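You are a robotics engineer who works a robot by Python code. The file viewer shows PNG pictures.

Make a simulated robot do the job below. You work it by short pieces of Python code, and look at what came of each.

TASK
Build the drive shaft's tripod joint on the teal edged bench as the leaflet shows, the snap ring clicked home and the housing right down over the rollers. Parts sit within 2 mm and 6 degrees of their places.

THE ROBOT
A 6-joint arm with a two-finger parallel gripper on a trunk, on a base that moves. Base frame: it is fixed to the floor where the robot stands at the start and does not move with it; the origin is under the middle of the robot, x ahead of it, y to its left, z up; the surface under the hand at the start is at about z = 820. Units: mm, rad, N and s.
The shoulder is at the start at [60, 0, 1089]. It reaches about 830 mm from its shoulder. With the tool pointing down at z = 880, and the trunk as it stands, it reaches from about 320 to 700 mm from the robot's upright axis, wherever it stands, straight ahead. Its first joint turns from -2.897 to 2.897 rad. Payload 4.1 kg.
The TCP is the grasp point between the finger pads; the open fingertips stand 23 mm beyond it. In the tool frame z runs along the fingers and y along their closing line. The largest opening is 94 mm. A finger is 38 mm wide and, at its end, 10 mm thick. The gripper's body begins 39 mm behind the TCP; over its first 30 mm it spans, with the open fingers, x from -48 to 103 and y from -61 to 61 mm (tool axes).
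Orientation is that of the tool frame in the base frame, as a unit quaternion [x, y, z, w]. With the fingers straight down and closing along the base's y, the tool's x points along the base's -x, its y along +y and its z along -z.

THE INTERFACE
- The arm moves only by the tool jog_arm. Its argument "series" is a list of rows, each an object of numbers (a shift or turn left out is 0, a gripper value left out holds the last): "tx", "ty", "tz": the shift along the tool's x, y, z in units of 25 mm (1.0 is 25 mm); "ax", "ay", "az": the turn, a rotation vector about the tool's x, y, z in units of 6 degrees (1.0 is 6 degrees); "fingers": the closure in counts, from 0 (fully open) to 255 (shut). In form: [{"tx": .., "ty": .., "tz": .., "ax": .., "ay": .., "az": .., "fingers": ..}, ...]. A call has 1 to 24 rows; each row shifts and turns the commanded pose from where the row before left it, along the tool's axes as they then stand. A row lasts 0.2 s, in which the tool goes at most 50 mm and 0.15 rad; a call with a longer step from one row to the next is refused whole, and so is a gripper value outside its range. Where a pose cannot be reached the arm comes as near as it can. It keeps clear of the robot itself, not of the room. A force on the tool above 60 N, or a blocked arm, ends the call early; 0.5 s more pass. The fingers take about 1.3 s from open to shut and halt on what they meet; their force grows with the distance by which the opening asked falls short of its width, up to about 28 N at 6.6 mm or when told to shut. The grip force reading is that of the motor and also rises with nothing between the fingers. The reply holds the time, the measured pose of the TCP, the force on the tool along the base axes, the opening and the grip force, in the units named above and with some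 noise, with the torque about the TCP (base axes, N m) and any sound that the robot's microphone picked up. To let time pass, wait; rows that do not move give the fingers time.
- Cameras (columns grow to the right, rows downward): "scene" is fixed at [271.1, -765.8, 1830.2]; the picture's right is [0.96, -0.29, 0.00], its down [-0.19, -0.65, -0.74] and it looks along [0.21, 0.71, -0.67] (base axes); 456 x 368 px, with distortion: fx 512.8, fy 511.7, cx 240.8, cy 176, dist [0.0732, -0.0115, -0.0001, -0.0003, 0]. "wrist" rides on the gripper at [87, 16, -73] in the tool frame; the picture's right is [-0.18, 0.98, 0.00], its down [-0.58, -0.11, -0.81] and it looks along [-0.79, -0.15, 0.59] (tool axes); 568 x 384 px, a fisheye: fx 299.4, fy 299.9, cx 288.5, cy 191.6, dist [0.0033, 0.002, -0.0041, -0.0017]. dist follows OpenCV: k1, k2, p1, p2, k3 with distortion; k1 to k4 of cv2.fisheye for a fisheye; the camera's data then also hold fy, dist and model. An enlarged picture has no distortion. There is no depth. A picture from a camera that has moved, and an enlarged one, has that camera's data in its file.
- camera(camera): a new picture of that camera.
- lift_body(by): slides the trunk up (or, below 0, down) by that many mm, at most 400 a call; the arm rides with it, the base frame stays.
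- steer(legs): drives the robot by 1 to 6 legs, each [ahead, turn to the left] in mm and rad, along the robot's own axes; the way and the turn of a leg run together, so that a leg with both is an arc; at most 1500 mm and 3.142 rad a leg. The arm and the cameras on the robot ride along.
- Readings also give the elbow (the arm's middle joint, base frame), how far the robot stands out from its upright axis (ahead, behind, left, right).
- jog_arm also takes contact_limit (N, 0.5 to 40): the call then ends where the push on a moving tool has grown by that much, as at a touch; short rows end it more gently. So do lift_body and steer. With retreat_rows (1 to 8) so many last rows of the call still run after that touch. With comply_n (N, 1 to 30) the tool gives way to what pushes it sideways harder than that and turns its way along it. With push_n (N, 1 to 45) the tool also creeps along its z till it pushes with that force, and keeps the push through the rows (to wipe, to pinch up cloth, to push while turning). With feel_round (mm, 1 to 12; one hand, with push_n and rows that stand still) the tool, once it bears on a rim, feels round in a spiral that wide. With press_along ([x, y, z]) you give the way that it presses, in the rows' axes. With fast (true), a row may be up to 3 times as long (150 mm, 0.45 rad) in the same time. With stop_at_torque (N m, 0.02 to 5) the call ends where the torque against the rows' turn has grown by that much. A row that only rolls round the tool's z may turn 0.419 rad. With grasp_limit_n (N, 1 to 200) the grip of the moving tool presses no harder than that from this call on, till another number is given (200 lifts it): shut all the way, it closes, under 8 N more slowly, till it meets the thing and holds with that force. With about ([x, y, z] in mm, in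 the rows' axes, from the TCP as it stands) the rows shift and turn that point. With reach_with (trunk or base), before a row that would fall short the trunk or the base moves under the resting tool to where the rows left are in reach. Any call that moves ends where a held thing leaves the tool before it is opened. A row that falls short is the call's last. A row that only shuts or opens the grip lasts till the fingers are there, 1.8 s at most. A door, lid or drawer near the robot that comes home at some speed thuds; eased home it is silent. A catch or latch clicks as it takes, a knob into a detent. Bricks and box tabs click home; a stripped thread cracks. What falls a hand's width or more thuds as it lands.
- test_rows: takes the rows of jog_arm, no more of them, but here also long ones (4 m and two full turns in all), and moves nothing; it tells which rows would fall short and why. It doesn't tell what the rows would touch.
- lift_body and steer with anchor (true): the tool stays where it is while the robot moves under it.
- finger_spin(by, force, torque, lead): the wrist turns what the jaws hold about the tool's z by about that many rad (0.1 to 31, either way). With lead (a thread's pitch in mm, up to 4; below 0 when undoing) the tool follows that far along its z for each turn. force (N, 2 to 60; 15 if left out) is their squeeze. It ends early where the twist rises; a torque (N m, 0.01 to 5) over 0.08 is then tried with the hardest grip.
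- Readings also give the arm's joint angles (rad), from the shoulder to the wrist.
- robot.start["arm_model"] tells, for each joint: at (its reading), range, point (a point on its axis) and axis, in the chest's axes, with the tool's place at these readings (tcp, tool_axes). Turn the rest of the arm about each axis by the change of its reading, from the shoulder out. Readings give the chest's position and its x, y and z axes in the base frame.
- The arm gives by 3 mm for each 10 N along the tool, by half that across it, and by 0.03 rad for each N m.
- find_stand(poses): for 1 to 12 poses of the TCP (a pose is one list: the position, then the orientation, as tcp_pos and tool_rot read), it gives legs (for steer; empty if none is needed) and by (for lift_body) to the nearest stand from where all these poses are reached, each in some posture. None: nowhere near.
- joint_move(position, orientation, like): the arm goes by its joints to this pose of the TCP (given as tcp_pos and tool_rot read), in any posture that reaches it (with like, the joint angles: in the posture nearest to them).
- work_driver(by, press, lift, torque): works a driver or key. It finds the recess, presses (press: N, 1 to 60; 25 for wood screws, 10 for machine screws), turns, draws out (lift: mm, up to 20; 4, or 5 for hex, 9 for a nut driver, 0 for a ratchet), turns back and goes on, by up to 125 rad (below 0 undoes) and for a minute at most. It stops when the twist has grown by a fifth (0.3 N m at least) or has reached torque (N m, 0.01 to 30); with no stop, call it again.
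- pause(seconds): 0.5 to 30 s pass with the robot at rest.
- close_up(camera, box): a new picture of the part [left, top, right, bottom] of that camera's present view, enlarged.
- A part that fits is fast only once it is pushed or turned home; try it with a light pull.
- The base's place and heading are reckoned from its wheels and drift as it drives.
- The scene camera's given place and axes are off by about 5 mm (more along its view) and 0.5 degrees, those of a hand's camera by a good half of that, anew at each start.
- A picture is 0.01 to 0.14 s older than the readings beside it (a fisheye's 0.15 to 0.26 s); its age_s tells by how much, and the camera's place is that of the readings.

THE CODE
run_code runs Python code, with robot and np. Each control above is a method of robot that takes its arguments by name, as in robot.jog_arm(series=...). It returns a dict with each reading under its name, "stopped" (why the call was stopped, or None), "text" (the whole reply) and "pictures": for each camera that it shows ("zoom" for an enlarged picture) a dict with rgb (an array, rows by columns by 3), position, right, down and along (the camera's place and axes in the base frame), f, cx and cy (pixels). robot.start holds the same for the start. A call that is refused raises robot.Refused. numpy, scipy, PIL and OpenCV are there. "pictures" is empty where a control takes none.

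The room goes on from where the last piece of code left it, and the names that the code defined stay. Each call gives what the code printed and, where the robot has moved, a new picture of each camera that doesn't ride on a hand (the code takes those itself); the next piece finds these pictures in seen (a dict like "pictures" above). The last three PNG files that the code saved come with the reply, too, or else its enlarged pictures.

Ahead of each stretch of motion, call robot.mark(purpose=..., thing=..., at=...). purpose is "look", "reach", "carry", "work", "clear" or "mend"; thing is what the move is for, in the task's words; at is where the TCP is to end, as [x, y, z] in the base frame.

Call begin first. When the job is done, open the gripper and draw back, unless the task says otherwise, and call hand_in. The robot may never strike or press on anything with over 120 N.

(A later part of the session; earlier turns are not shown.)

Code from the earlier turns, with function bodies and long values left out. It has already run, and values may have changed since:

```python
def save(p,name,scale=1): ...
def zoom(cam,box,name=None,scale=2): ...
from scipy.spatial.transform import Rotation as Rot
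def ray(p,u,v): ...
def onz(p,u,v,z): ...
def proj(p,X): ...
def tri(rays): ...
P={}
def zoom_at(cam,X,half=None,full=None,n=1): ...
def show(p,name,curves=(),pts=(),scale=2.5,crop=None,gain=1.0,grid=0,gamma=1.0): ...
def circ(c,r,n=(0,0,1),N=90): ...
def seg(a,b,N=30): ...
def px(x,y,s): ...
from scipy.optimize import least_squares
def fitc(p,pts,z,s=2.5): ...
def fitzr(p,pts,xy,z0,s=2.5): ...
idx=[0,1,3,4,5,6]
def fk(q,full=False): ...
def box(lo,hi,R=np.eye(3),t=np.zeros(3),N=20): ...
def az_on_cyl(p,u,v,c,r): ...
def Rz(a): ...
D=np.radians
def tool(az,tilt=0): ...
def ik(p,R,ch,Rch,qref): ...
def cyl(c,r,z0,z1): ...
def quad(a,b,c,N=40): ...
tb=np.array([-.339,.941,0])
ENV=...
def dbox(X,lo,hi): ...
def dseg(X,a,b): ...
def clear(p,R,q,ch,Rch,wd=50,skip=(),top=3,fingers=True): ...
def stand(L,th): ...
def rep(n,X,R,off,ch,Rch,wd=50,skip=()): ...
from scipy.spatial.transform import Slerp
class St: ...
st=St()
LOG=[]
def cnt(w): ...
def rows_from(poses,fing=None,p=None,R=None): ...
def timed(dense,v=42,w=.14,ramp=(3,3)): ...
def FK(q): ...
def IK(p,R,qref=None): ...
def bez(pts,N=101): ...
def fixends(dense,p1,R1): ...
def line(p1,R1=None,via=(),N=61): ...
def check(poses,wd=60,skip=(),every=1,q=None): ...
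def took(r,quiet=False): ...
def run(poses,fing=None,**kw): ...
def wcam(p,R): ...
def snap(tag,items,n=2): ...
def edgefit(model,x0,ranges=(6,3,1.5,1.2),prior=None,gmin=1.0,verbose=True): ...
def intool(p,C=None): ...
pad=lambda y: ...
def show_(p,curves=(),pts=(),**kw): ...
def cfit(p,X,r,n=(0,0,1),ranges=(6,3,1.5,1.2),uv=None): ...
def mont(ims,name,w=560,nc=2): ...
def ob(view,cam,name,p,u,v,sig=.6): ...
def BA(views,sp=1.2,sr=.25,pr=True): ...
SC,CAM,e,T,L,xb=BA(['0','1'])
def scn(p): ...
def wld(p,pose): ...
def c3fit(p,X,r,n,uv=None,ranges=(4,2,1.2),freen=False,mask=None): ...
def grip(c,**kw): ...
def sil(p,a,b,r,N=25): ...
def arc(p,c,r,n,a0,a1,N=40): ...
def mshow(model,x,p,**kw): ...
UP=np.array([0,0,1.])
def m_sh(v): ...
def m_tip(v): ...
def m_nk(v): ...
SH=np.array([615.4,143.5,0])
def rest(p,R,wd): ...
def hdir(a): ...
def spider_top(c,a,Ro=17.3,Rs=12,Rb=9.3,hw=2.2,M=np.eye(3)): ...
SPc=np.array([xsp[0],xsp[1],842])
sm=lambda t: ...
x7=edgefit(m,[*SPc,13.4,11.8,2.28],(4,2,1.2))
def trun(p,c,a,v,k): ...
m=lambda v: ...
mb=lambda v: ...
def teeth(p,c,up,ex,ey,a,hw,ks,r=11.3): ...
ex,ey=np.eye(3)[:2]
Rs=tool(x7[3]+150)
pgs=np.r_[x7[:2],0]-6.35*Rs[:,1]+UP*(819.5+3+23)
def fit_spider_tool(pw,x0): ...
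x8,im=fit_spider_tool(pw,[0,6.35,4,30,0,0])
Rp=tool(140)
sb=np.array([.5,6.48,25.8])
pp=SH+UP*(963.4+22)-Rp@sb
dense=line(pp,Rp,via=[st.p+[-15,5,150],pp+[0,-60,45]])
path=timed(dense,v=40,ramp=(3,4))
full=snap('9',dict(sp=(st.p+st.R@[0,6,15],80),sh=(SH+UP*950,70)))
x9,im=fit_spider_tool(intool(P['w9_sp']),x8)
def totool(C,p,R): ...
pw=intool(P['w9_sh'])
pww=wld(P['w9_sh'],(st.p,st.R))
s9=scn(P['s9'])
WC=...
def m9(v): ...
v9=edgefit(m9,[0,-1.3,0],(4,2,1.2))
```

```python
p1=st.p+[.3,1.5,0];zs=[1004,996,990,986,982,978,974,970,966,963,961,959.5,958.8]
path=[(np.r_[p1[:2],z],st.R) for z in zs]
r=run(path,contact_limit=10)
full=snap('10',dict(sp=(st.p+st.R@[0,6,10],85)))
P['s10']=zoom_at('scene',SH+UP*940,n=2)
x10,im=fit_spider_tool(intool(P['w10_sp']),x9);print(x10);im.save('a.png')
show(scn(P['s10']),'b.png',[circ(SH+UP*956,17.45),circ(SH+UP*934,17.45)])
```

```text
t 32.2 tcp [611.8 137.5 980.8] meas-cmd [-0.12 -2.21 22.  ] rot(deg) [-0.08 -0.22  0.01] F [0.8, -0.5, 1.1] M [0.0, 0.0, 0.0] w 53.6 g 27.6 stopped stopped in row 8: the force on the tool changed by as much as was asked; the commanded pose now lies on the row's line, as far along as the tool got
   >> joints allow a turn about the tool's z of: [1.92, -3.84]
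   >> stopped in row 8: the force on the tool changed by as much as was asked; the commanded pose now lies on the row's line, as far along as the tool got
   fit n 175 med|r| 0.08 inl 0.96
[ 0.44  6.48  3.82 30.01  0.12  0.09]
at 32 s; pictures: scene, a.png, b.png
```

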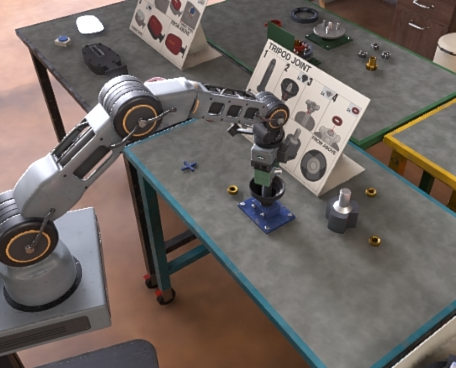

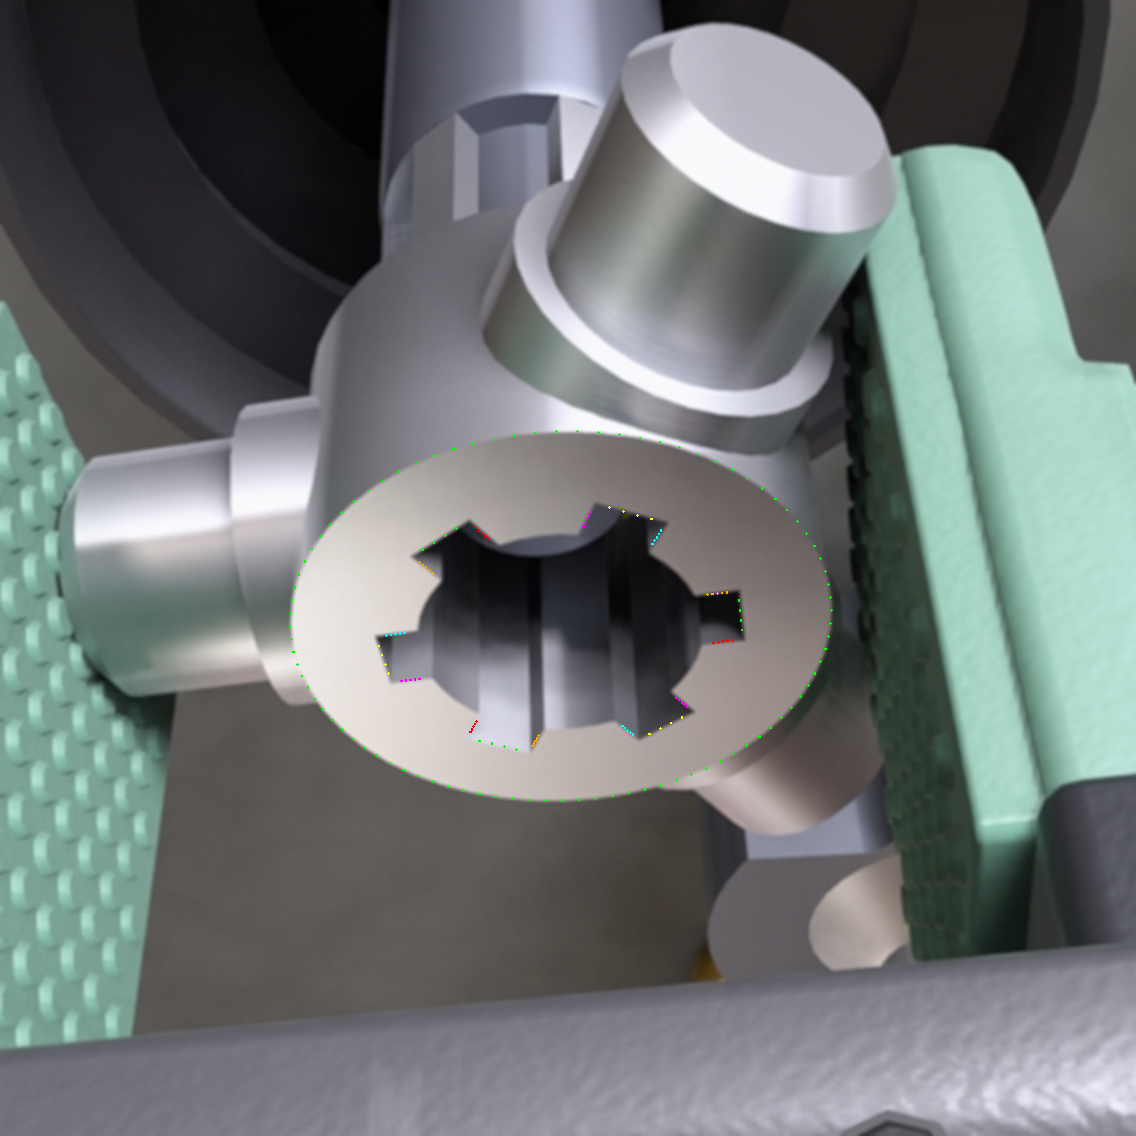

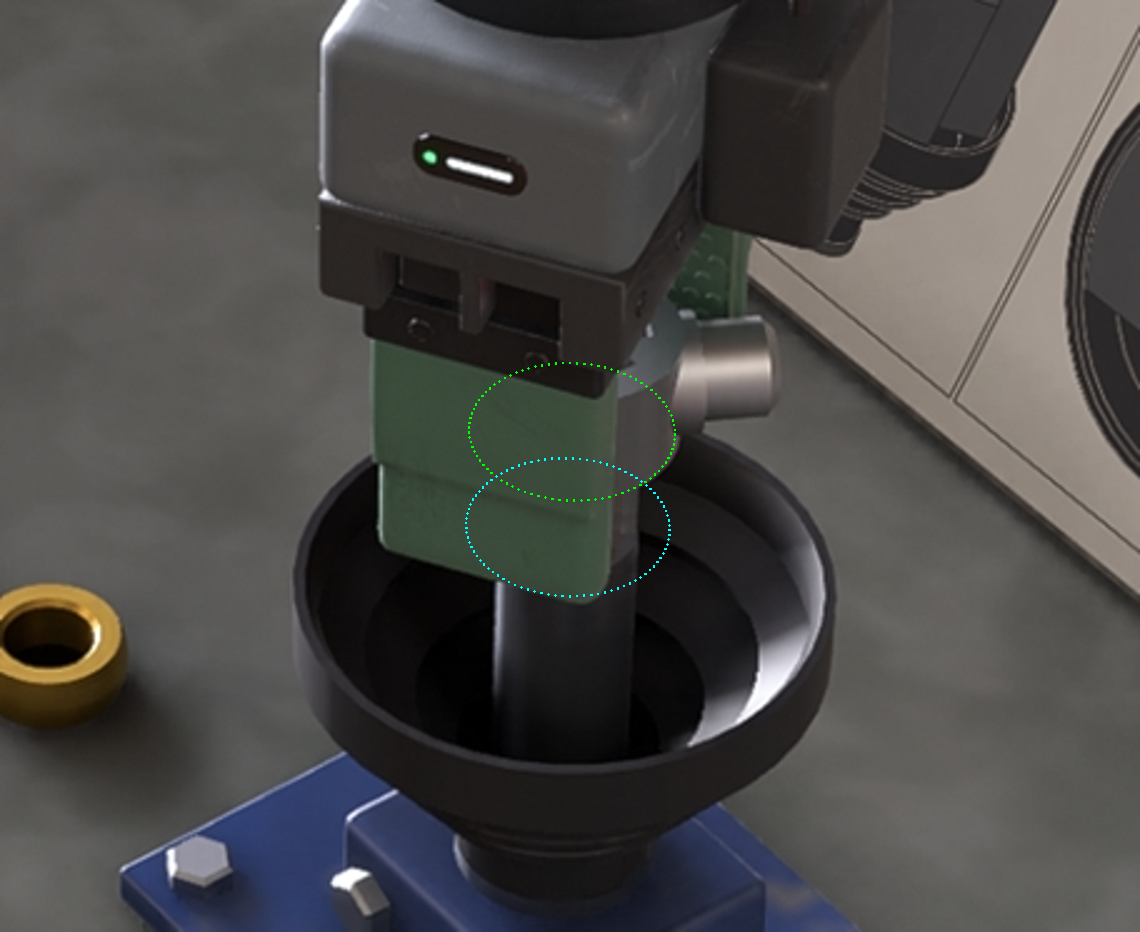

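```python
st.p=np.r_[p1[:2],981.5];st.R=Rp.copy();print('FK',FK(st.q)[0])
P['w10_sh']=zoom_at('wrist',SH+UP*945,half=55,n=3)
pw=intool(P['w10_sh']);pww=wld(P['w10_sh'],(st.p,st.R));s9=scn(P['s10']);pw2=intool(P['w10_sp'])
WC=sil(pww,SH+UP*905,SH+UP*930,11.94)[:1]+[arc(pww,SH+UP*934,11.94,UP,-25,60)]+[C for _,C,_ in teeth(pww,SH+UP*934,UP,ex,ey,50,2.0,(120,))]
WT=arc(pww,SH+UP*963.4,6.42,UP,145,215,20)
def m10(v,use=(1,1)):
    p=st.p+v[:3];R=st.R;c=p+R@x10[:3];d=hdir(350);o=c-UP*11
    return use[0]*([(pw,totool(C,p,R),None) for C in WC]+[(pw2,totool(WT,p,R),None)])+use[1]*[(s9,C,None) for C in sil(s9,o+d*22,o+d*31,8.5,15)+[arc(s9,c-UP*22,17.45,UP,40,80,15),arc(s9,c,17.45,UP,35,80,15),arc(s9,o+d*31.5,8.5,d,-60,60,20),arc(s9,o+d*20.15,10.2,d,-70,70,20)]]
for use in((1,0),(0,1),(1,1)):
    v=edgefit(lambda v:m10(v,use),[-.5,-1.6,0],(4,2,1.2),prior=lambda v:np.array([(v[2]-.3)*2]));print(use,v,'spider bottom - axis',st.p+v+st.R@(x10[:3]+[0,0,22])-SH)
mont([mshow(m10,v,pw,crop=[100,100,460,460]),mshow(m10,v,s9,crop=[200,100,340,240])],'a.png',640)
```

```text
FK [612.22 138.5  981.14]
   fit n 83 med|r| 0.46 inl 0.55
(1, 0) [-1.05 -1.13  1.11] spider bottom - axis [ -0.7    0.34 956.78]
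   fit n 100 med|r| 0.16 inl 0.93
(0, 1) [ 0.41 -1.26  0.31] spider bottom - axis [  0.75   0.21 955.99]
   fit n 189 med|r| 0.25 inl 0.73
(1, 1) [ 0.53 -0.64 -0.34] spider bottom - axis [  0.88   0.83 955.34]
at 32 s; pictures: a.png
```

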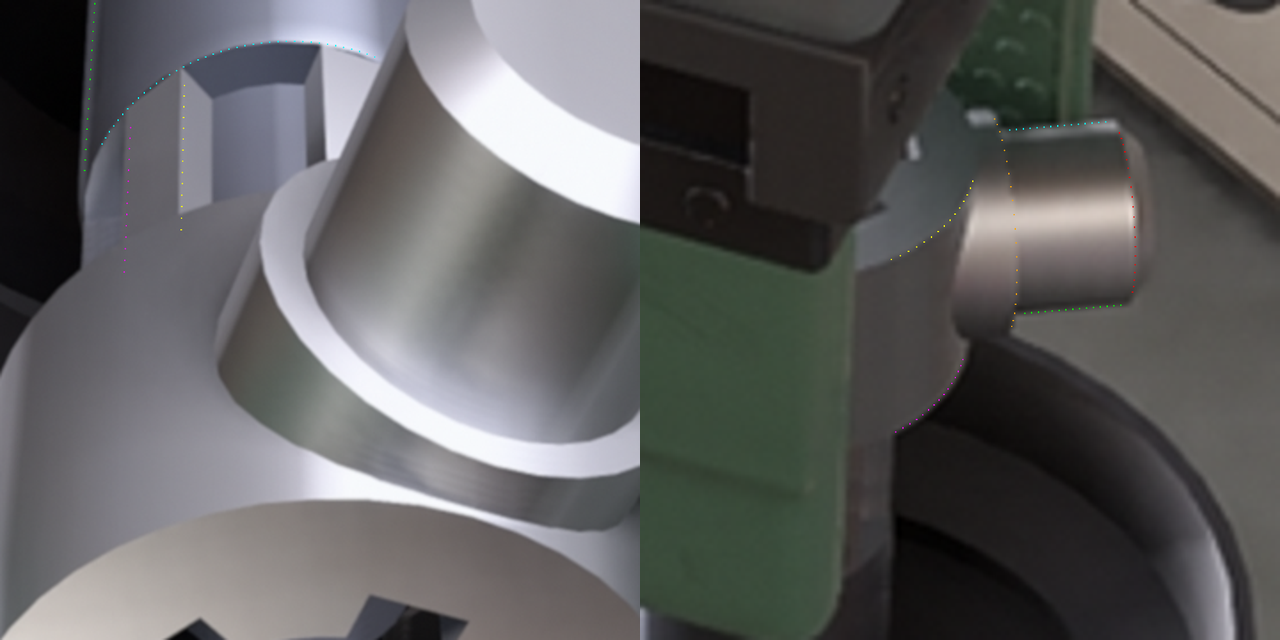

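```python
def run(poses,fing=None,**kw):
    for i in range(0,len(poses),24):
        part=poses[i:i+24]; f=fing[i:i+24] if isinstance(fing,(list,np.ndarray)) else fing
        before=(st.p.copy(),st.R.copy());bias=st.mp-st.p
        r=robot.jog_arm(series=rows_from(part,f),**kw); st.p,st.R=part[-1][0].copy(),part[-1][1].copy()
        if r['stopped']:
            allp=[before]+list(part);m=np.array(r['tcp_pos'])-bias
            c=[(a[0]+(b[0]-a[0])*t,b[1]) for a,b in zip(allp[:-1],allp[1:]) for t in np.linspace(0,1,21)]
            st.p,st.R=min(c,key=lambda x:np.linalg.norm(x[0]-m))
        took(r)
        if r['stopped']: break
    return r
def hold(path,n=2): return list(path)+[path[-1]]*n
p2=p1+[-.75,-.75,0];zs=[981.6,981.3,980,978,975,971,967,964,961.5,960,959]
r=run([(np.r_[p2[:2],z],st.R) for z in zs],contact_limit=10)
full=snap('11',dict(sp=(st.p+st.R@[0,6,10],85)))
P['s11']=zoom_at('scene',SH+UP*940,n=2)
x11,im=fit_spider_tool(intool(P['w11_sp']),x9);print(x11);im.save('a.png')
show(scn(P['s11']),'b.png',[circ(SH+UP*956,17.45),circ(SH+UP*934,17.45)])
```

```text
t 34.6 tcp [611.1 138.6 958.2] meas-cmd [-0.07 -0.36 -0.8 ] rot(deg) [ 0.07 -0.15  0.01] F [-1.2, 0.4, -1.0] M [-0.01, 0.02, 0.01] w 53.6 g 27.5 stopped None
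   >> joints allow a turn about the tool's z of: [1.92, -3.84]
   fit n 155 med|r| 0.08 inl 0.92
[ 0.49  6.51  3.79 29.88  0.08  0.12]
at 35 s; pictures: scene, a.png, b.png
```

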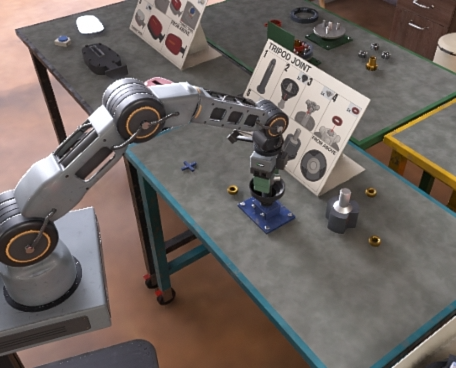

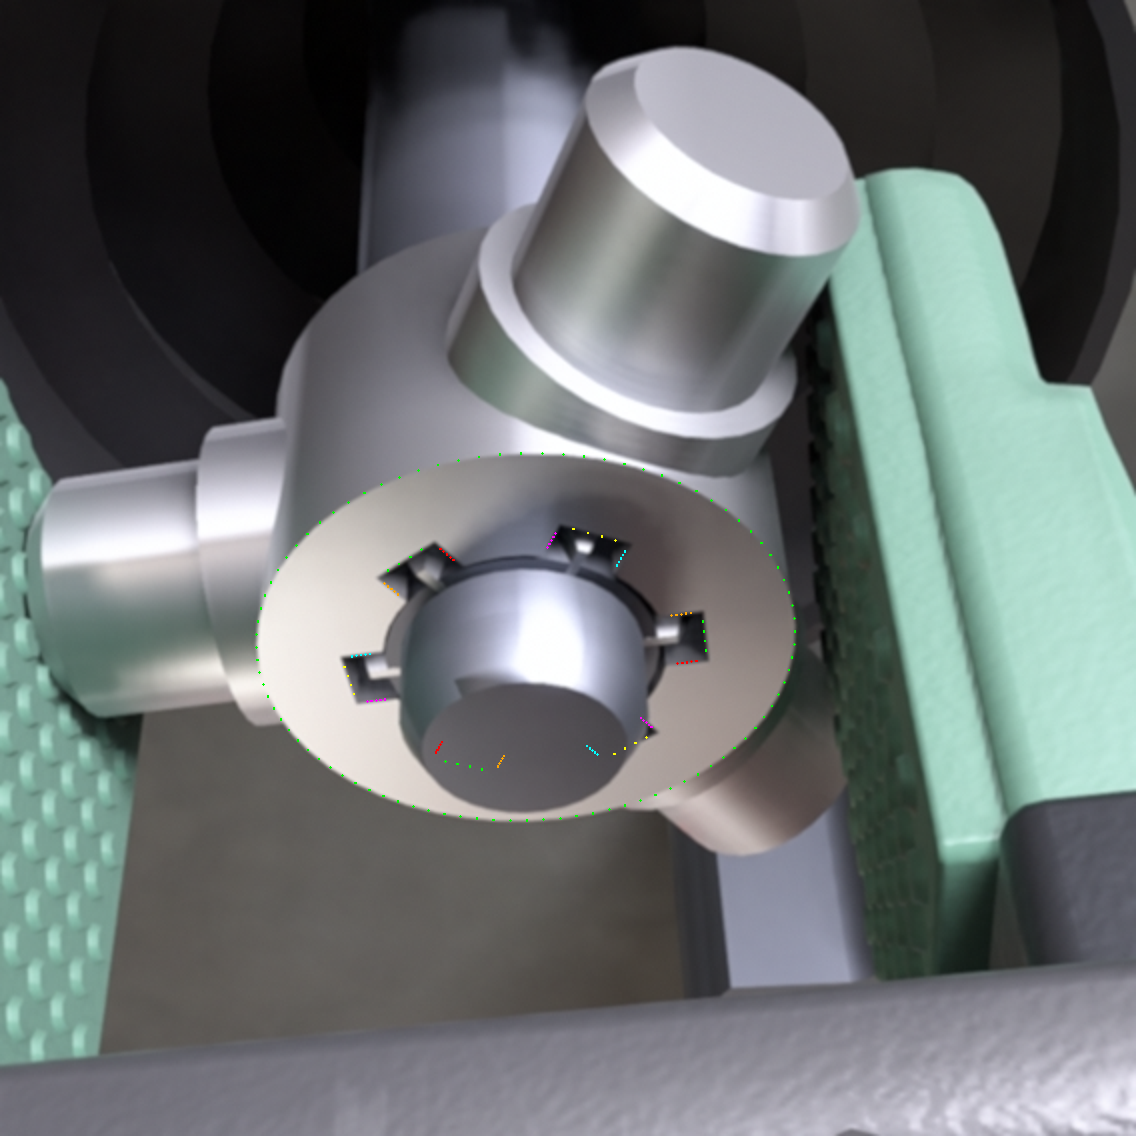

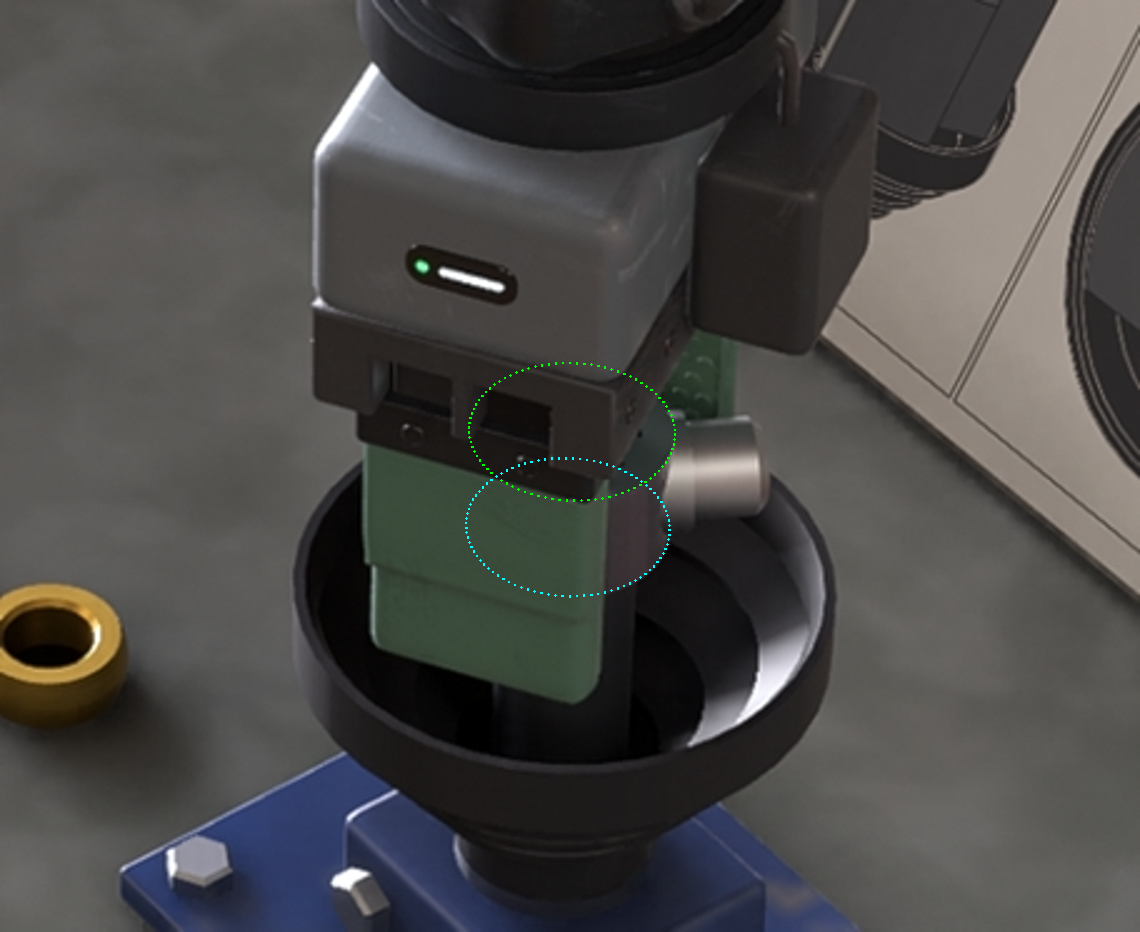

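```python
cal11=SH-(st.p+st.R@x11[:3]);print('true-cmd at shaft',cal11[:2])
ENV['sp']=np.vstack([cyl(SH,17.5,934,956)]+[circ(SH+UP*945+hdir(a)*rr,8.5,hdir(a),12) for a in(110,230,350) for rr in(22,28,33.5)])
Ld,thd=207,.5;ch2,Rch2=stand(Ld,thd);ch2[2]=st.ch[2]
Rr=tool(230);pr_=np.r_[L['ring'][:2],915.]
p1=Rch2.T@(pr_-ch2)+st.ch;R1=Rch2.T@Rr
pts=bez([st.p,st.p+UP*60,st.p+[0,30,90],p1+[0,-40,70],p1],101);sl=Slerp([0,1],Rot.from_matrix([st.R,R1]))
dense=[(p,sl(sm((t-.15)/.85)).as_matrix()) for p,t in zip(pts,np.linspace(0,1,101))]
path=timed(dense,v=36,ramp=(3,3));check(path,wd=64)
for f in(.01,.3,.6,1):
    c,Rc_=stand(Ld*f,thd*f);c[2]=st.ch[2];p=Rc_@(p1-st.ch)+c;print(p,clear(p,Rc_@R1,IK(p1,R1),c,Rc_,44))
for az in(65,70): rep(f'B {az}',[919,127,826],tool(az,48),[-15.5,0,19.5],ch2,Rch2,skip=['B'])
for az,tl in((110,-42),(230,-35),(350,-42)): rep(f'trun {az}',SH+hdir(az)*48+UP*945,tool(az,tl),[-15.5,0,19.5],ch2,Rch2)
rep('ring',[577.6,608.4,821],Rr,[0,0,23],ch2,Rch2)
robot.mark(purpose='clear',thing='spider',at=p1.tolist())
r=grip(cnt(64))
r=run(path,[cnt(64)]*4+[cnt(44)]*(len(path)-4))
P['s12']=zoom_at('scene',SH+UP*935,n=4)
show(scn(P['s12']),'a.png',spider_top(SH+UP*956,50,17.45)+[circ(SH+UP*919.7,46.5)])
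```

```text
true-cmd at shaft [ 0.43 -0.77]
0 [611. 139. 970.] [-0.25  0.83  1.23  0.    1.08  0.95] dq 0.03 lim 0.93 [(4.3, 'f2', 'sp'), (5.4, 'f1', 'sp')]
1 [611. 144. 993.] [-0.26  0.8   1.21  0.    1.13  0.95] dq 0.05 lim 0.88 [(16.1, 'f2', 'sp'), (18.4, 'f1', 'sp')]
2 [ 610.  161. 1011.] [-0.29  0.79  1.17  0.    1.18  0.87] dq 0.09 lim 0.83 [(26.1, 'f2', 'shaft'), (32.0, 'f2', 'sp')]
3 [ 609.  176. 1014.] [-0.31  0.8   1.14  0.    1.2   0.76] dq 0.11 lim 0.81 [(27.8, 'f2', 'shaft'), (34.8, 'f2', 'sp')]
4 [ 608.  192. 1012.] [-0.34  0.82  1.12  0.    1.2   0.65] dq 0.11 lim 0.80 [(25.8, 'f2', 'shaft'), (32.8, 'f2', 'sp')]
5 [ 607.  207. 1006.] [-0.36  0.84  1.09  0.    1.21  0.54] dq 0.11 lim 0.80 [(20.9, 'f2', 'shaft'), (27.4, 'f2', 'sp')]
6 [605. 224. 998.] [-0.39  0.87  1.07  0.    1.2   0.44] dq 0.11 lim 0.80 [(21.8, 'f2', 'sp'), (26.2, 'f2', 'shaft')]
7 [604. 243. 986.] [-0.42  0.91  1.03  0.    1.2   0.34] dq 0.10 lim 0.81 [(24.1, 'f2', 'sp'), (43.2, 'f2', 'shaft')]
8 [602. 265. 968.] [-0.45  0.97  0.99  0.    1.19  0.24] dq 0.10 lim 0.82 [(38.7, 'f2', 'boot'), (41.8, 'f2', 'sp')]
9 [601. 288. 943.] [-0.49  1.04  0.92  0.    1.18  0.16] dq 0.08 lim 0.83 [(51.0, 'f2', 'boot'), (62.4, 'body', 'sp')]
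10 [600. 302. 925.] [-0.51  1.1   0.87  0.    1.17  0.14] dq 0.06 lim 0.84 [(64.2, 'f2', 'boot'), (68.5, 'body', 'sp')]
11 [600. 308. 915.] [-0.52  1.13  0.85  0.    1.17  0.15] dq 0.03 lim 0.81 [(67.9, 'f2', 'A'), (69.6, 'body', 'boot')]
[600.63 310.72 915.  ] [(68.9, 'f2', 'A'), (72.0, 'f1', 'table'), (72.0, 'f2', 'table')]
[609.25 398.59 915.  ] [(72.0, 'f1', 'table'), (72.0, 'f2', 'table'), (78.6, 'f2', 'leaf')]
[604.71 489.8  915.  ] [(49.9, 'f2', 'leaf'), (59.6, 'box', 'leaf'), (65.4, 'f1', 'leaf')]
[577.6  608.43 915.  ] [(60.1, 'f2', 'leaf'), (61.1, 'body', 'leaf'), (72.0, 'f1', 'table')]
B 65 627 [0.62 1.35 0.79 1.02 0.98 1.29] [(9.9, 'body', 'house'), (22.7, 'fore', 'house'), (22.8, 'box', 'house')]
B 70 638 [0.63 1.42 0.65 0.96 1.09 1.31] [(11.5, 'body', 'house'), (23.7, 'box', 'table'), (26.7, 'fore', 'house')]
trun 110 386 [-0.18  0.49  2.1  -0.83  1.03  2.52] [(62.1, 'body', 'sp'), (65.9, 'box', 'sp'), (73.3, 'box', 'shaft')]
trun 230 262 [ 0.77  0.18  2.54  1.35  0.56 -2.37] [(60.1, 'body', 'sp'), (63.9, 'box', 'sp'), (68.7, 'box', 'shaft')]
trun 350 553 [ 0.44  0.89  1.34  0.15  1.63 -2.96] [(15.6, 'cam', 'house'), (23.5, 'brk', 'house'), (61.8, 'body', 'house')]
ring 625 [-0.52  1.26  0.81  0.    1.07  0.15] [(40.6, 'body', 'leaf'), (63.0, 'body', 'table'), (67.0, 'box', 'table')]
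t 35.5 tcp [611.2 138.7 958.1] meas-cmd [ 0.03 -0.26 -0.9 ] rot(deg) [ 0.07 -0.15  0.01] F [0.5, -0.5, 1.0] M [0.02, -0.03, 0.0] w 63.2 g 0.1 stopped None
   >> mean force: [-0.09, -0.04, -0.34]
   >> joints allow a turn about the tool's z of: [1.92, -3.84]
t 38.3 tcp [599.6 307.3 913.2] meas-cmd [-0.5  -0.41 -1.8 ] rot(deg) [0.09 0.13 0.08] F [-1.1, -0.6, 0.9] M [0.0, 0.01, 0.0] w 44.5 g 0.0 stopped None
   >> joints allow a turn about the tool's z of: [2.793, -3.142]
at 38 s; pictures: scene, a.png
```

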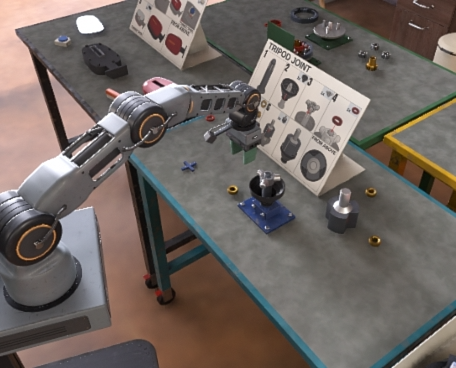

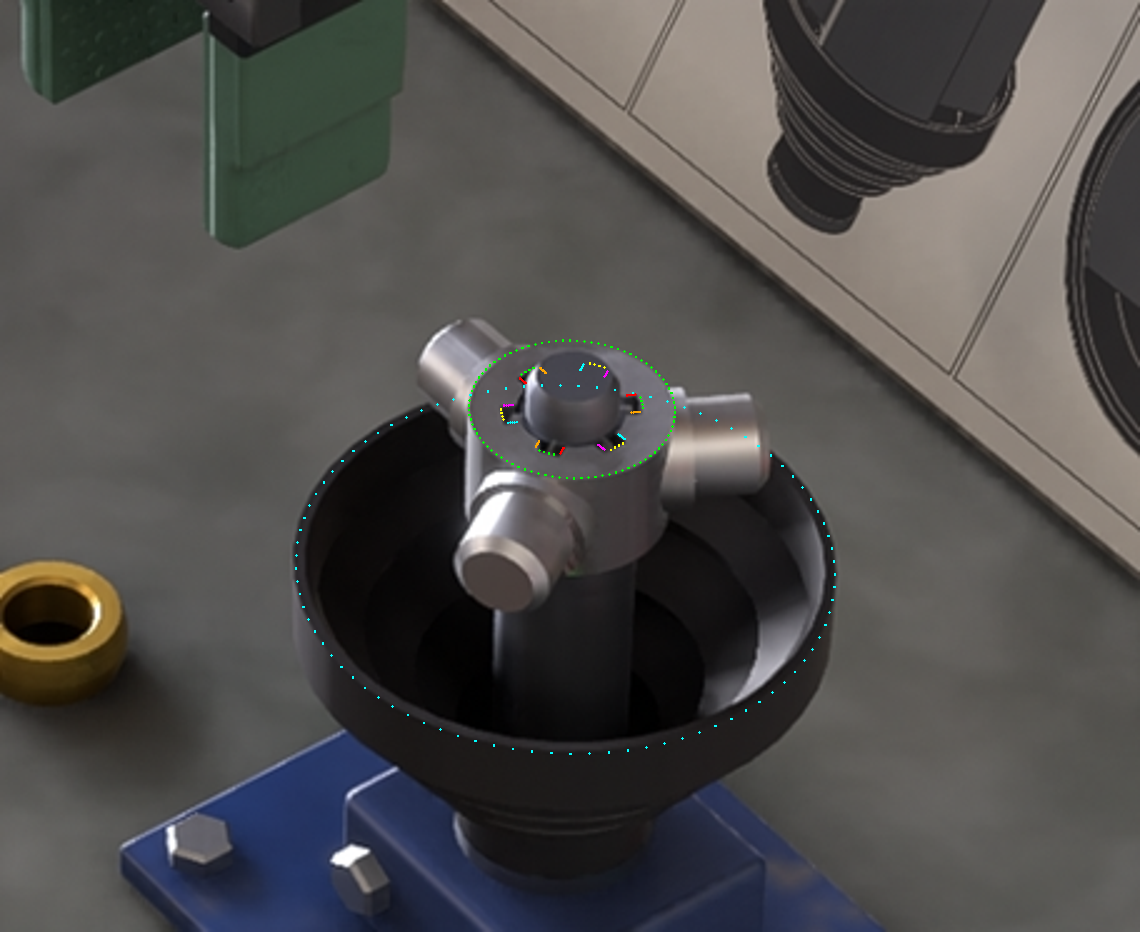

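```python
robot.mark(purpose='reach',thing='snap ring',at=[577.6,608.4,844])
r0=st.r;prel=st.p-st.ch;Rrel=st.R.copy();mrel=st.mp-st.ch
r=robot.steer(legs=[[207,.49]]);print(r['text'])
took(r,True)
A=np.array(r['chest axes']).T;st.Rch=Rz(np.arctan2(A[1,0],A[0,0]));st.ch=np.array(r['chest position'])-np.array(r0['chest position'])+st.ch
st.p=st.Rch@prel+st.ch;st.R=st.Rch@Rrel;print(st.ch,st.p,st.mp,FK(st.q)[0],np.degrees(Rot.from_matrix(st.mR@st.R.T).as_rotvec()))
full=snap('13',dict(ring=(L['ring'],50),LL=(L['LL'],40)))
P['s13']=zoom_at('scene',L['ring']+UP*55,n=3)
show(full,'a.png',scale=2);mont([show_(wld(P['w13_ring'],(st.p,st.R)),[circ(L['ring'],14.4)],scale=1),show_(wld(P['w13_LL'],(st.p,st.R)),pts=[L['LL']],scale=1)],'b.png',568)
show(scn(P['s13']),'c.png',[box([-19,22.3,-23],[19,32,23],st.R,st.p),box([-19,-32,-23],[19,-22.3,23],st.R,st.p)])
```

```text
time: 40.2
tcp_pos: [594.4, 598.7, 912.3]
tool_rot: [-0.412, 0.911, 0.0, 0.0]
ft_force: [-0.2, 0.4, -0.9]
moment: [0.0, 0.01, -0.01]
width: 44.5
gripper_force: 0.0
joint angles: [-0.517, 1.133, 0.0, 0.84, 0.0, 1.171, 0.147]
elbow: [416.4, 326.7, 1188.3]
trunk travel left (down, up): [-519.0, 71.0]
robot x, y, heading: [200.2, 48.9, 0.474]
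stands out: [652.0, 257.0, 362.0, 268.0]
chest position: [201.5, 49.2, 1088.9]
chest axes: [[0.8884, 0.459, -0.0003], [-0.459, 0.8884, -0.0003], [0.0001, 0.0004, 1.0]]
[ 202.2   48.8 1088.1] [594.1  597.64 913.9 ] [594.4 598.7 912.3] [594.75 597.39 912.2 ] [ 0.    0.   -0.01]
at 40 s; pictures: scene, a.png, b.png, c.png
```

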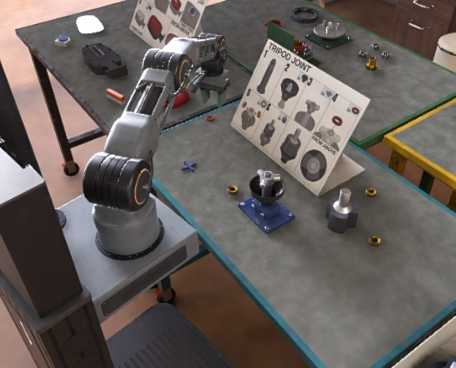

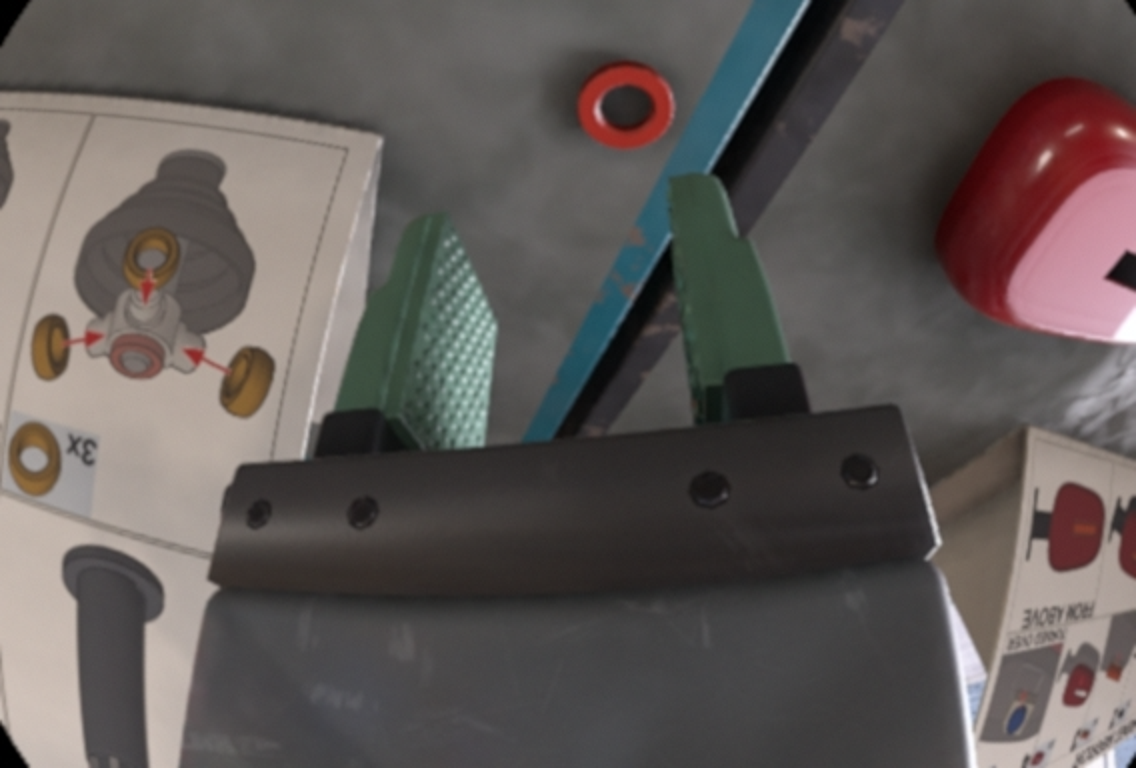

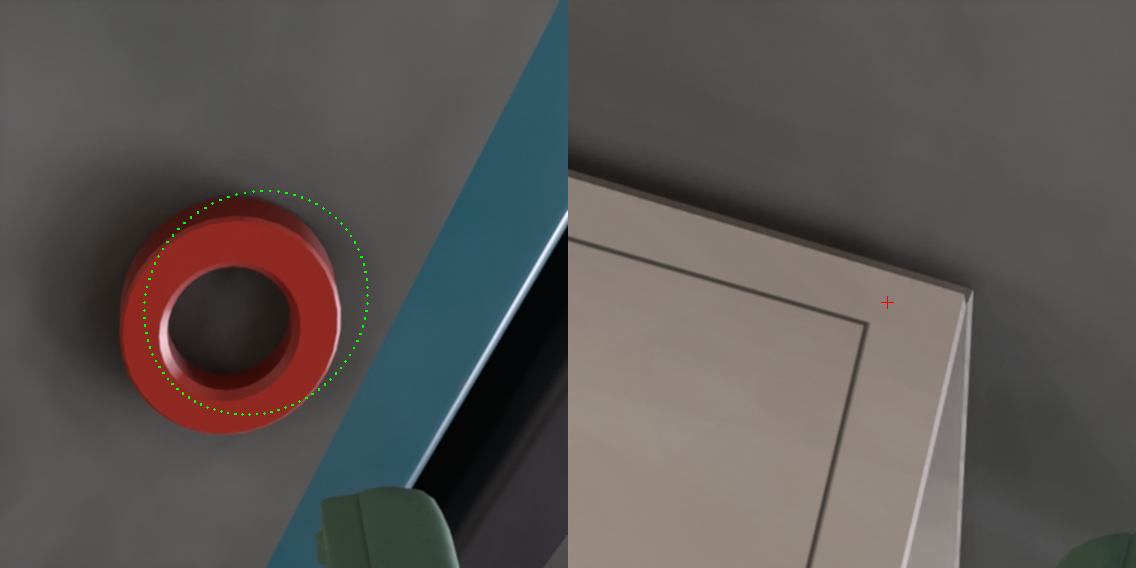

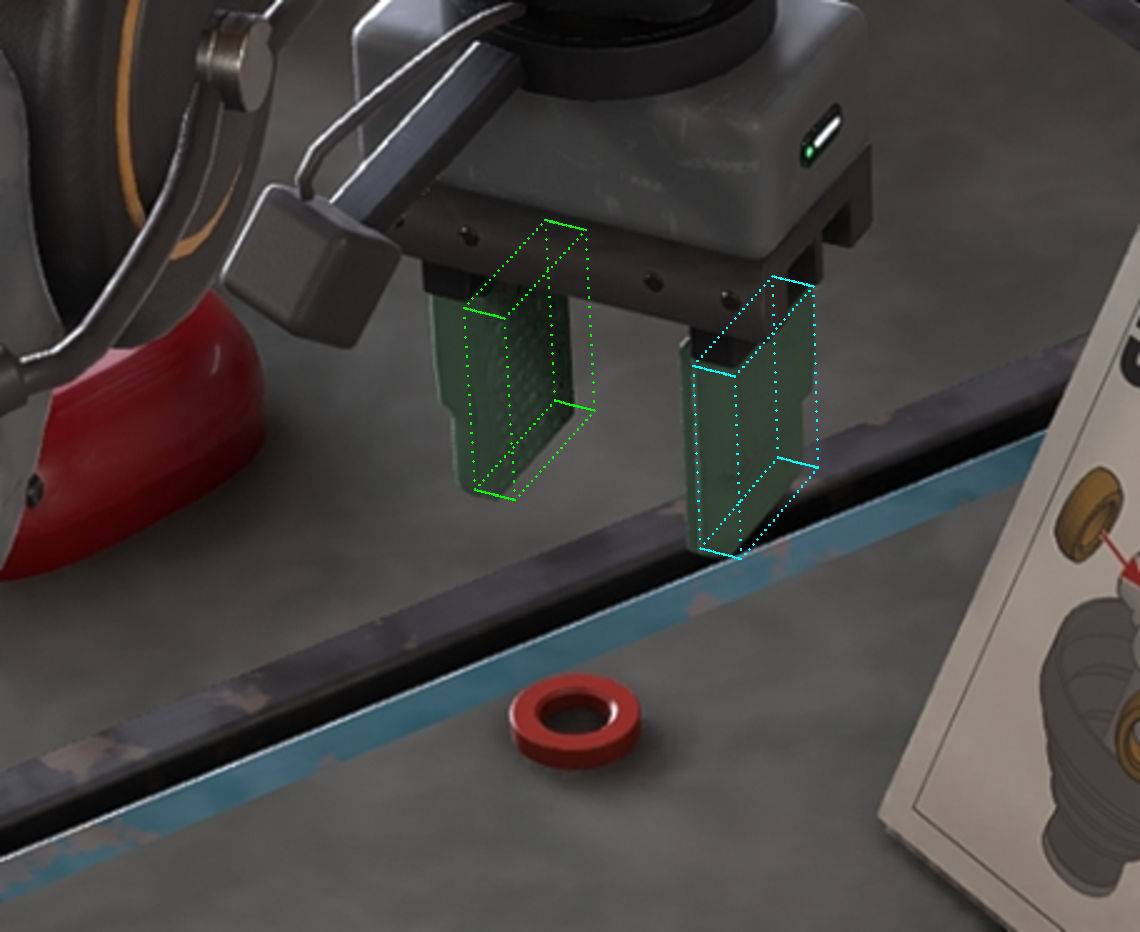

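```python
KS=[np.array([25+e[3],y,-47+e[6]]) for y in(-38-e[4],-21-e[5],21+e[5],38+e[4])]
pw=wld(P['w13_ring'],(st.p,st.R));c13,r13=cfit(pw,L['ring'],14.4,uv=(230,325),ranges=(3,1.5,1.2));print(c13,r13)
uvr=proj(pw,c13)[0];s13=scn(P['s13'])
def res(v):
    R=Rz(D(v[3]))@st.R;p=st.p+v[:3]
    o=[(proj(wld(P['w13_ring'],(p,R)),L['ring'])[0]-uvr)/2,(proj(wld(P['w13_LL'],(p,R)),L['LL'])[0]-[867-568,324])/2]
    for X,q in[(KS[0],(730,299)),(KS[1],(653,281)),(KS[2],(469,235)),([-18.75,23,23],(575,408))]: o.append(proj(s13,p+R@X)[0]-px(*q,2.5))
    return np.r_[np.concatenate(o),v[3]]
sol=least_squares(res,np.zeros(4));v13=sol.x;print(v13,sol.fun)
pose=(st.p+v13[:3],Rz(D(v13[3]))@st.R);pw=wld(P['w13_ring'],pose);p1w=wld(P['w1_ring'],T['1'])
m=lambda v:[(p,C,None) for p in(pw,p1w,s13) for C in(circ(v[:3],v[3]),arc(p,v[:3]-UP*v[4],v[3]+.1,UP,-60,60),circ(v[:3],v[5]))]
xr=edgefit(m,[*L['ring'],14.3,5.5,9.2],(2,1.2));print(xr)
fw=wld(full,pose);print([(onz(fw,*px(*q,2),820)-L['ring'])@tb for q in[(750,2),(672,150),(525,438)]],[(onz(s13,*px(*q,2.5),820)-L['ring'])@tb for q in[(2,897),(500,706),(1020,495)]])
P['w13_edge']=zoom('wrist',[270,0,410,110])
mont([mshow(m,xr,pw,scale=1),show_(P['w13_edge'],scale=1)],'a.png',568)
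```

```text
[581.78 607.7  825.2 ] 14.444931428189443
[-3.93  0.77  0.28  0.11] [ 0.48 -1.28  0.59 -0.94 -1.21  1.03 -1.07  0.64 -1.1   0.81 -0.92  1.06  0.11]
   fit n 660 med|r| 0.30 inl 0.68
[578.08 608.7  825.17  14.44   5.49   9.25]
[np.float64(20.90311508822642), np.float64(20.722519692925495), np.float64(20.519000868325787)] [np.float64(24.093437193206434), np.float64(18.094605091526272), np.float64(15.227456034334464)]
at 40 s; pictures: a.png
```

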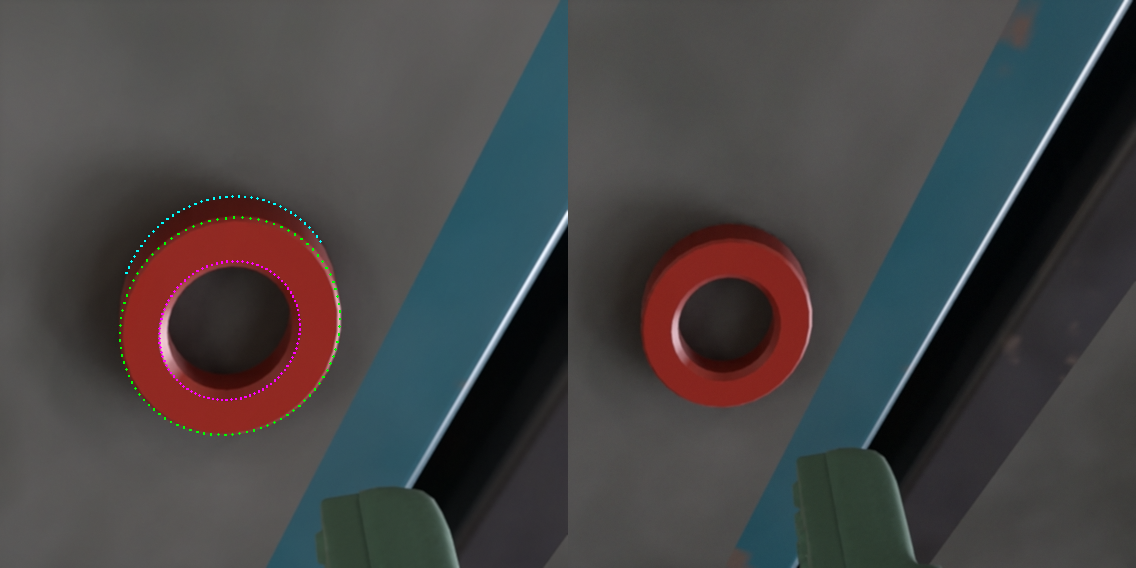

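```python
st.off=np.zeros(3)
def reg(dv):
    dv=np.array(dv,float);st.p=st.p+dv;st.ch=st.ch+dv;st.off=st.off+dv;st.mp=st.mp+dv
def took(r,quiet=False):
    st.r=r; st.mp=np.array(r['tcp_pos'],float)+st.off; st.mR=Rot.from_quat(r['tool_rot']).as_matrix(); st.q=np.array(r['joint angles'])[idx]
    LOG.append({k:v for k,v in r.items() if k!='pictures'})
    if not quiet:
        print('t',r['time'],'cmd',st.p,'meas-cmd',st.mp-st.p,'FK-cmd',FK(st.q)[0]-st.p,'rot',np.degrees(Rot.from_matrix(st.mR@st.R.T).as_rotvec()),'F',r['ft_force'],'M',r['moment'],'w',r['width'],'g',r['gripper_force'],'trunk',r['trunk travel left (down, up)'])
        known=('time','tcp_pos','tool_rot','ft_force','moment','width','gripper_force','joint angles','elbow','trunk travel','robot x','stands out','chest','joints allow')
        for l in r['text'].split('\n'):
            if not l.startswith(known): print('   >>',l)
def mark(purpose,thing,p): robot.mark(purpose=purpose,thing=thing,at=[float(x) for x in np.array(p)-st.off])
reg(v13[:3])
RG=xr[:3].copy();pg=np.r_[RG[:2],844.3]
mark('reach','snap ring',pg)
r=run(hold(timed(line(pg,tool(230),via=[pg+UP*35]),v=20,ramp=(2,4)),1),cnt(38))
def fit_ring_tool(tag,X0):
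    snap(tag,dict(ring=(st.p-st.off+st.R@[0,0,22],62)));pw=intool(P[f'w{tag}_ring']);n=np.array([0,0,-1.])
    def m(v):
        nn=n+np.r_[D(v[3:5]),0];nn/=np.linalg.norm(nn)
        return [(pw,C,None) for C in(arc(pw,v[:3],14.44,nn,-65,65),arc(pw,v[:3],14.44,nn,115,245),arc(pw,v[:3]-nn*5.5,14.54,nn,-55,55),circ(v[:3],9.25,nn))]
    x=edgefit(m,np.r_[X0,0,0],(6,3,1.5,1.2),prior=lambda v:v[3:]*.3);return x,mshow(m,x,pw,scale=2)
x14,im=fit_ring_tool('14',[0,0,19.1]);print(x14);im.save('a.png')
```

```text
t 41.7 cmd [578.08 608.7  844.3 ] meas-cmd [ 1.19  0.37 -1.52] FK-cmd [ 1.7  -0.01 -2.11] rot [-0.2   0.16  0.16] F [0.7, 0.1, 0.1] M [0.01, 0.01, 0.01] w 37.6 g 0.0 trunk [-519.0, 71.0]
   fit n 113 med|r| 0.45 inl 0.54
[-8.03 -1.29 29.82 13.82  9.97]
at 42 s; pictures: scene, a.png
```

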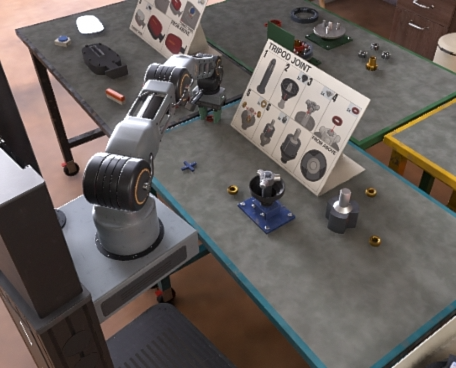

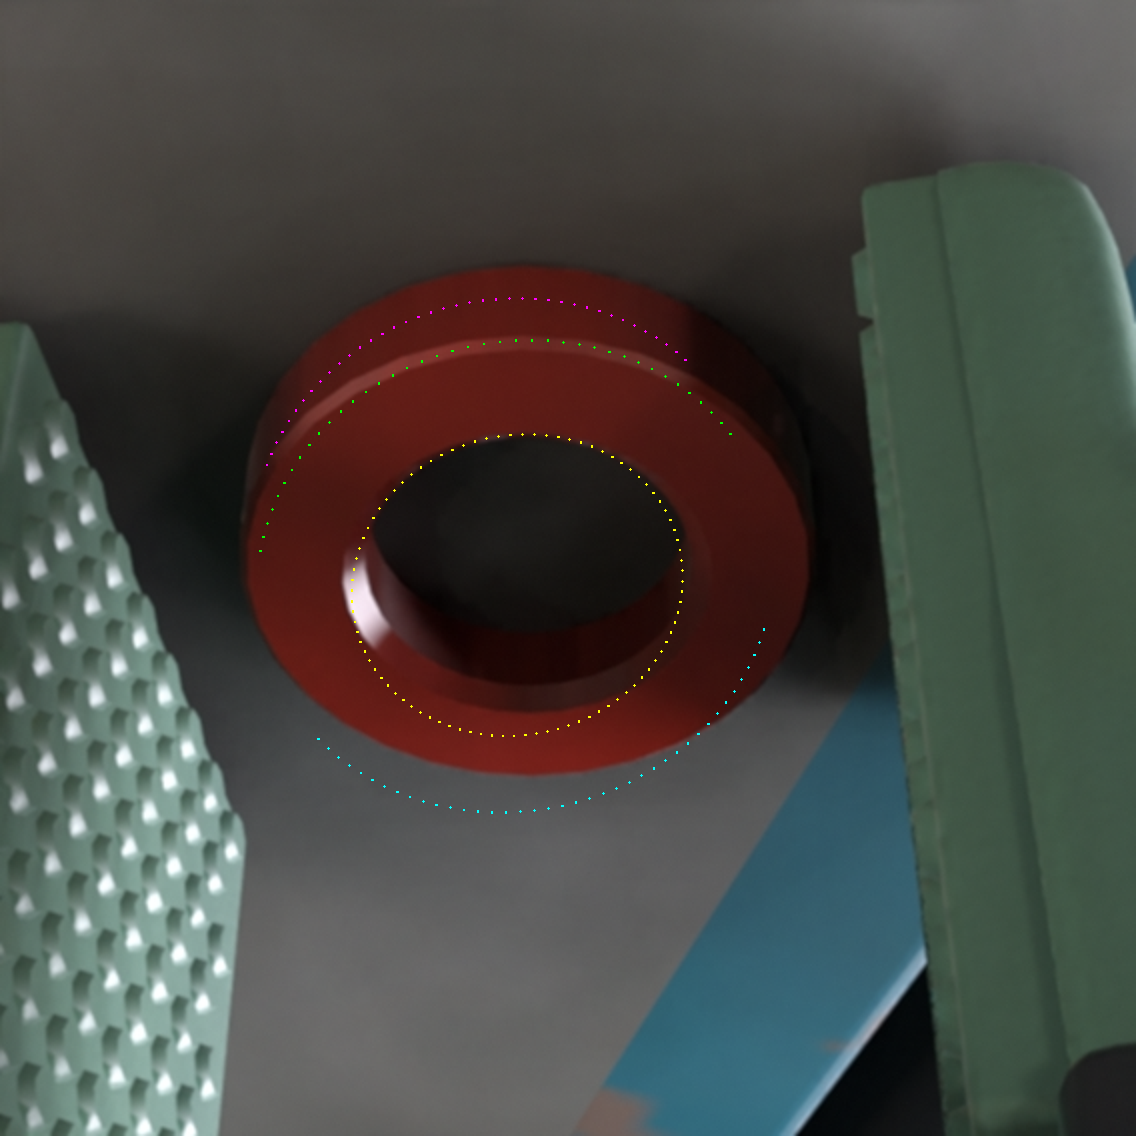

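```python
def ring_model(pw):
    n=np.array([0,0,-1.])
    def m(v):
        nn=n+np.r_[D(v[3:5]),0];nn/=np.linalg.norm(nn)
        return [(pw,C,None) for C in(arc(pw,v[:3],14.1,nn,-60,60),arc(pw,v[:3]-nn*.2,14.35,nn,115,245),arc(pw,v[:3]-nn*5.5,14.54,nn,-60,60),circ(v[:3],9.25,nn))]
    return m
def refit_ring(tag,uv,z=18,stiff=3):
    pw=intool(P[f'w{tag}_ring']);m=ring_model(pw);X0=onz(pw,*uv,z)
    x=edgefit(m,np.r_[X0,0,0],(3,1.5,1.2),prior=lambda v:v[3:]*stiff);return x,mshow(m,x,pw,scale=2,gamma=.7)
x14,im=refit_ring('14',px(527,576,2));print(x14);im.save('a.png')
P['s14']=zoom_at('scene',RG+UP*10,n=3)
show(scn(P['s14']),'b.png',[box([-18.75,19.5,-23],[18.75,29,23],st.R,RG-st.R@x14[:3])],crop=[150,120,310,260],gamma=.7)
```

```text
fit n 212 med|r| 0.17 inl 0.92
[ 1.47  1.08 19.92 -0.51  0.04]
at 42 s; pictures: a.png, b.png
```

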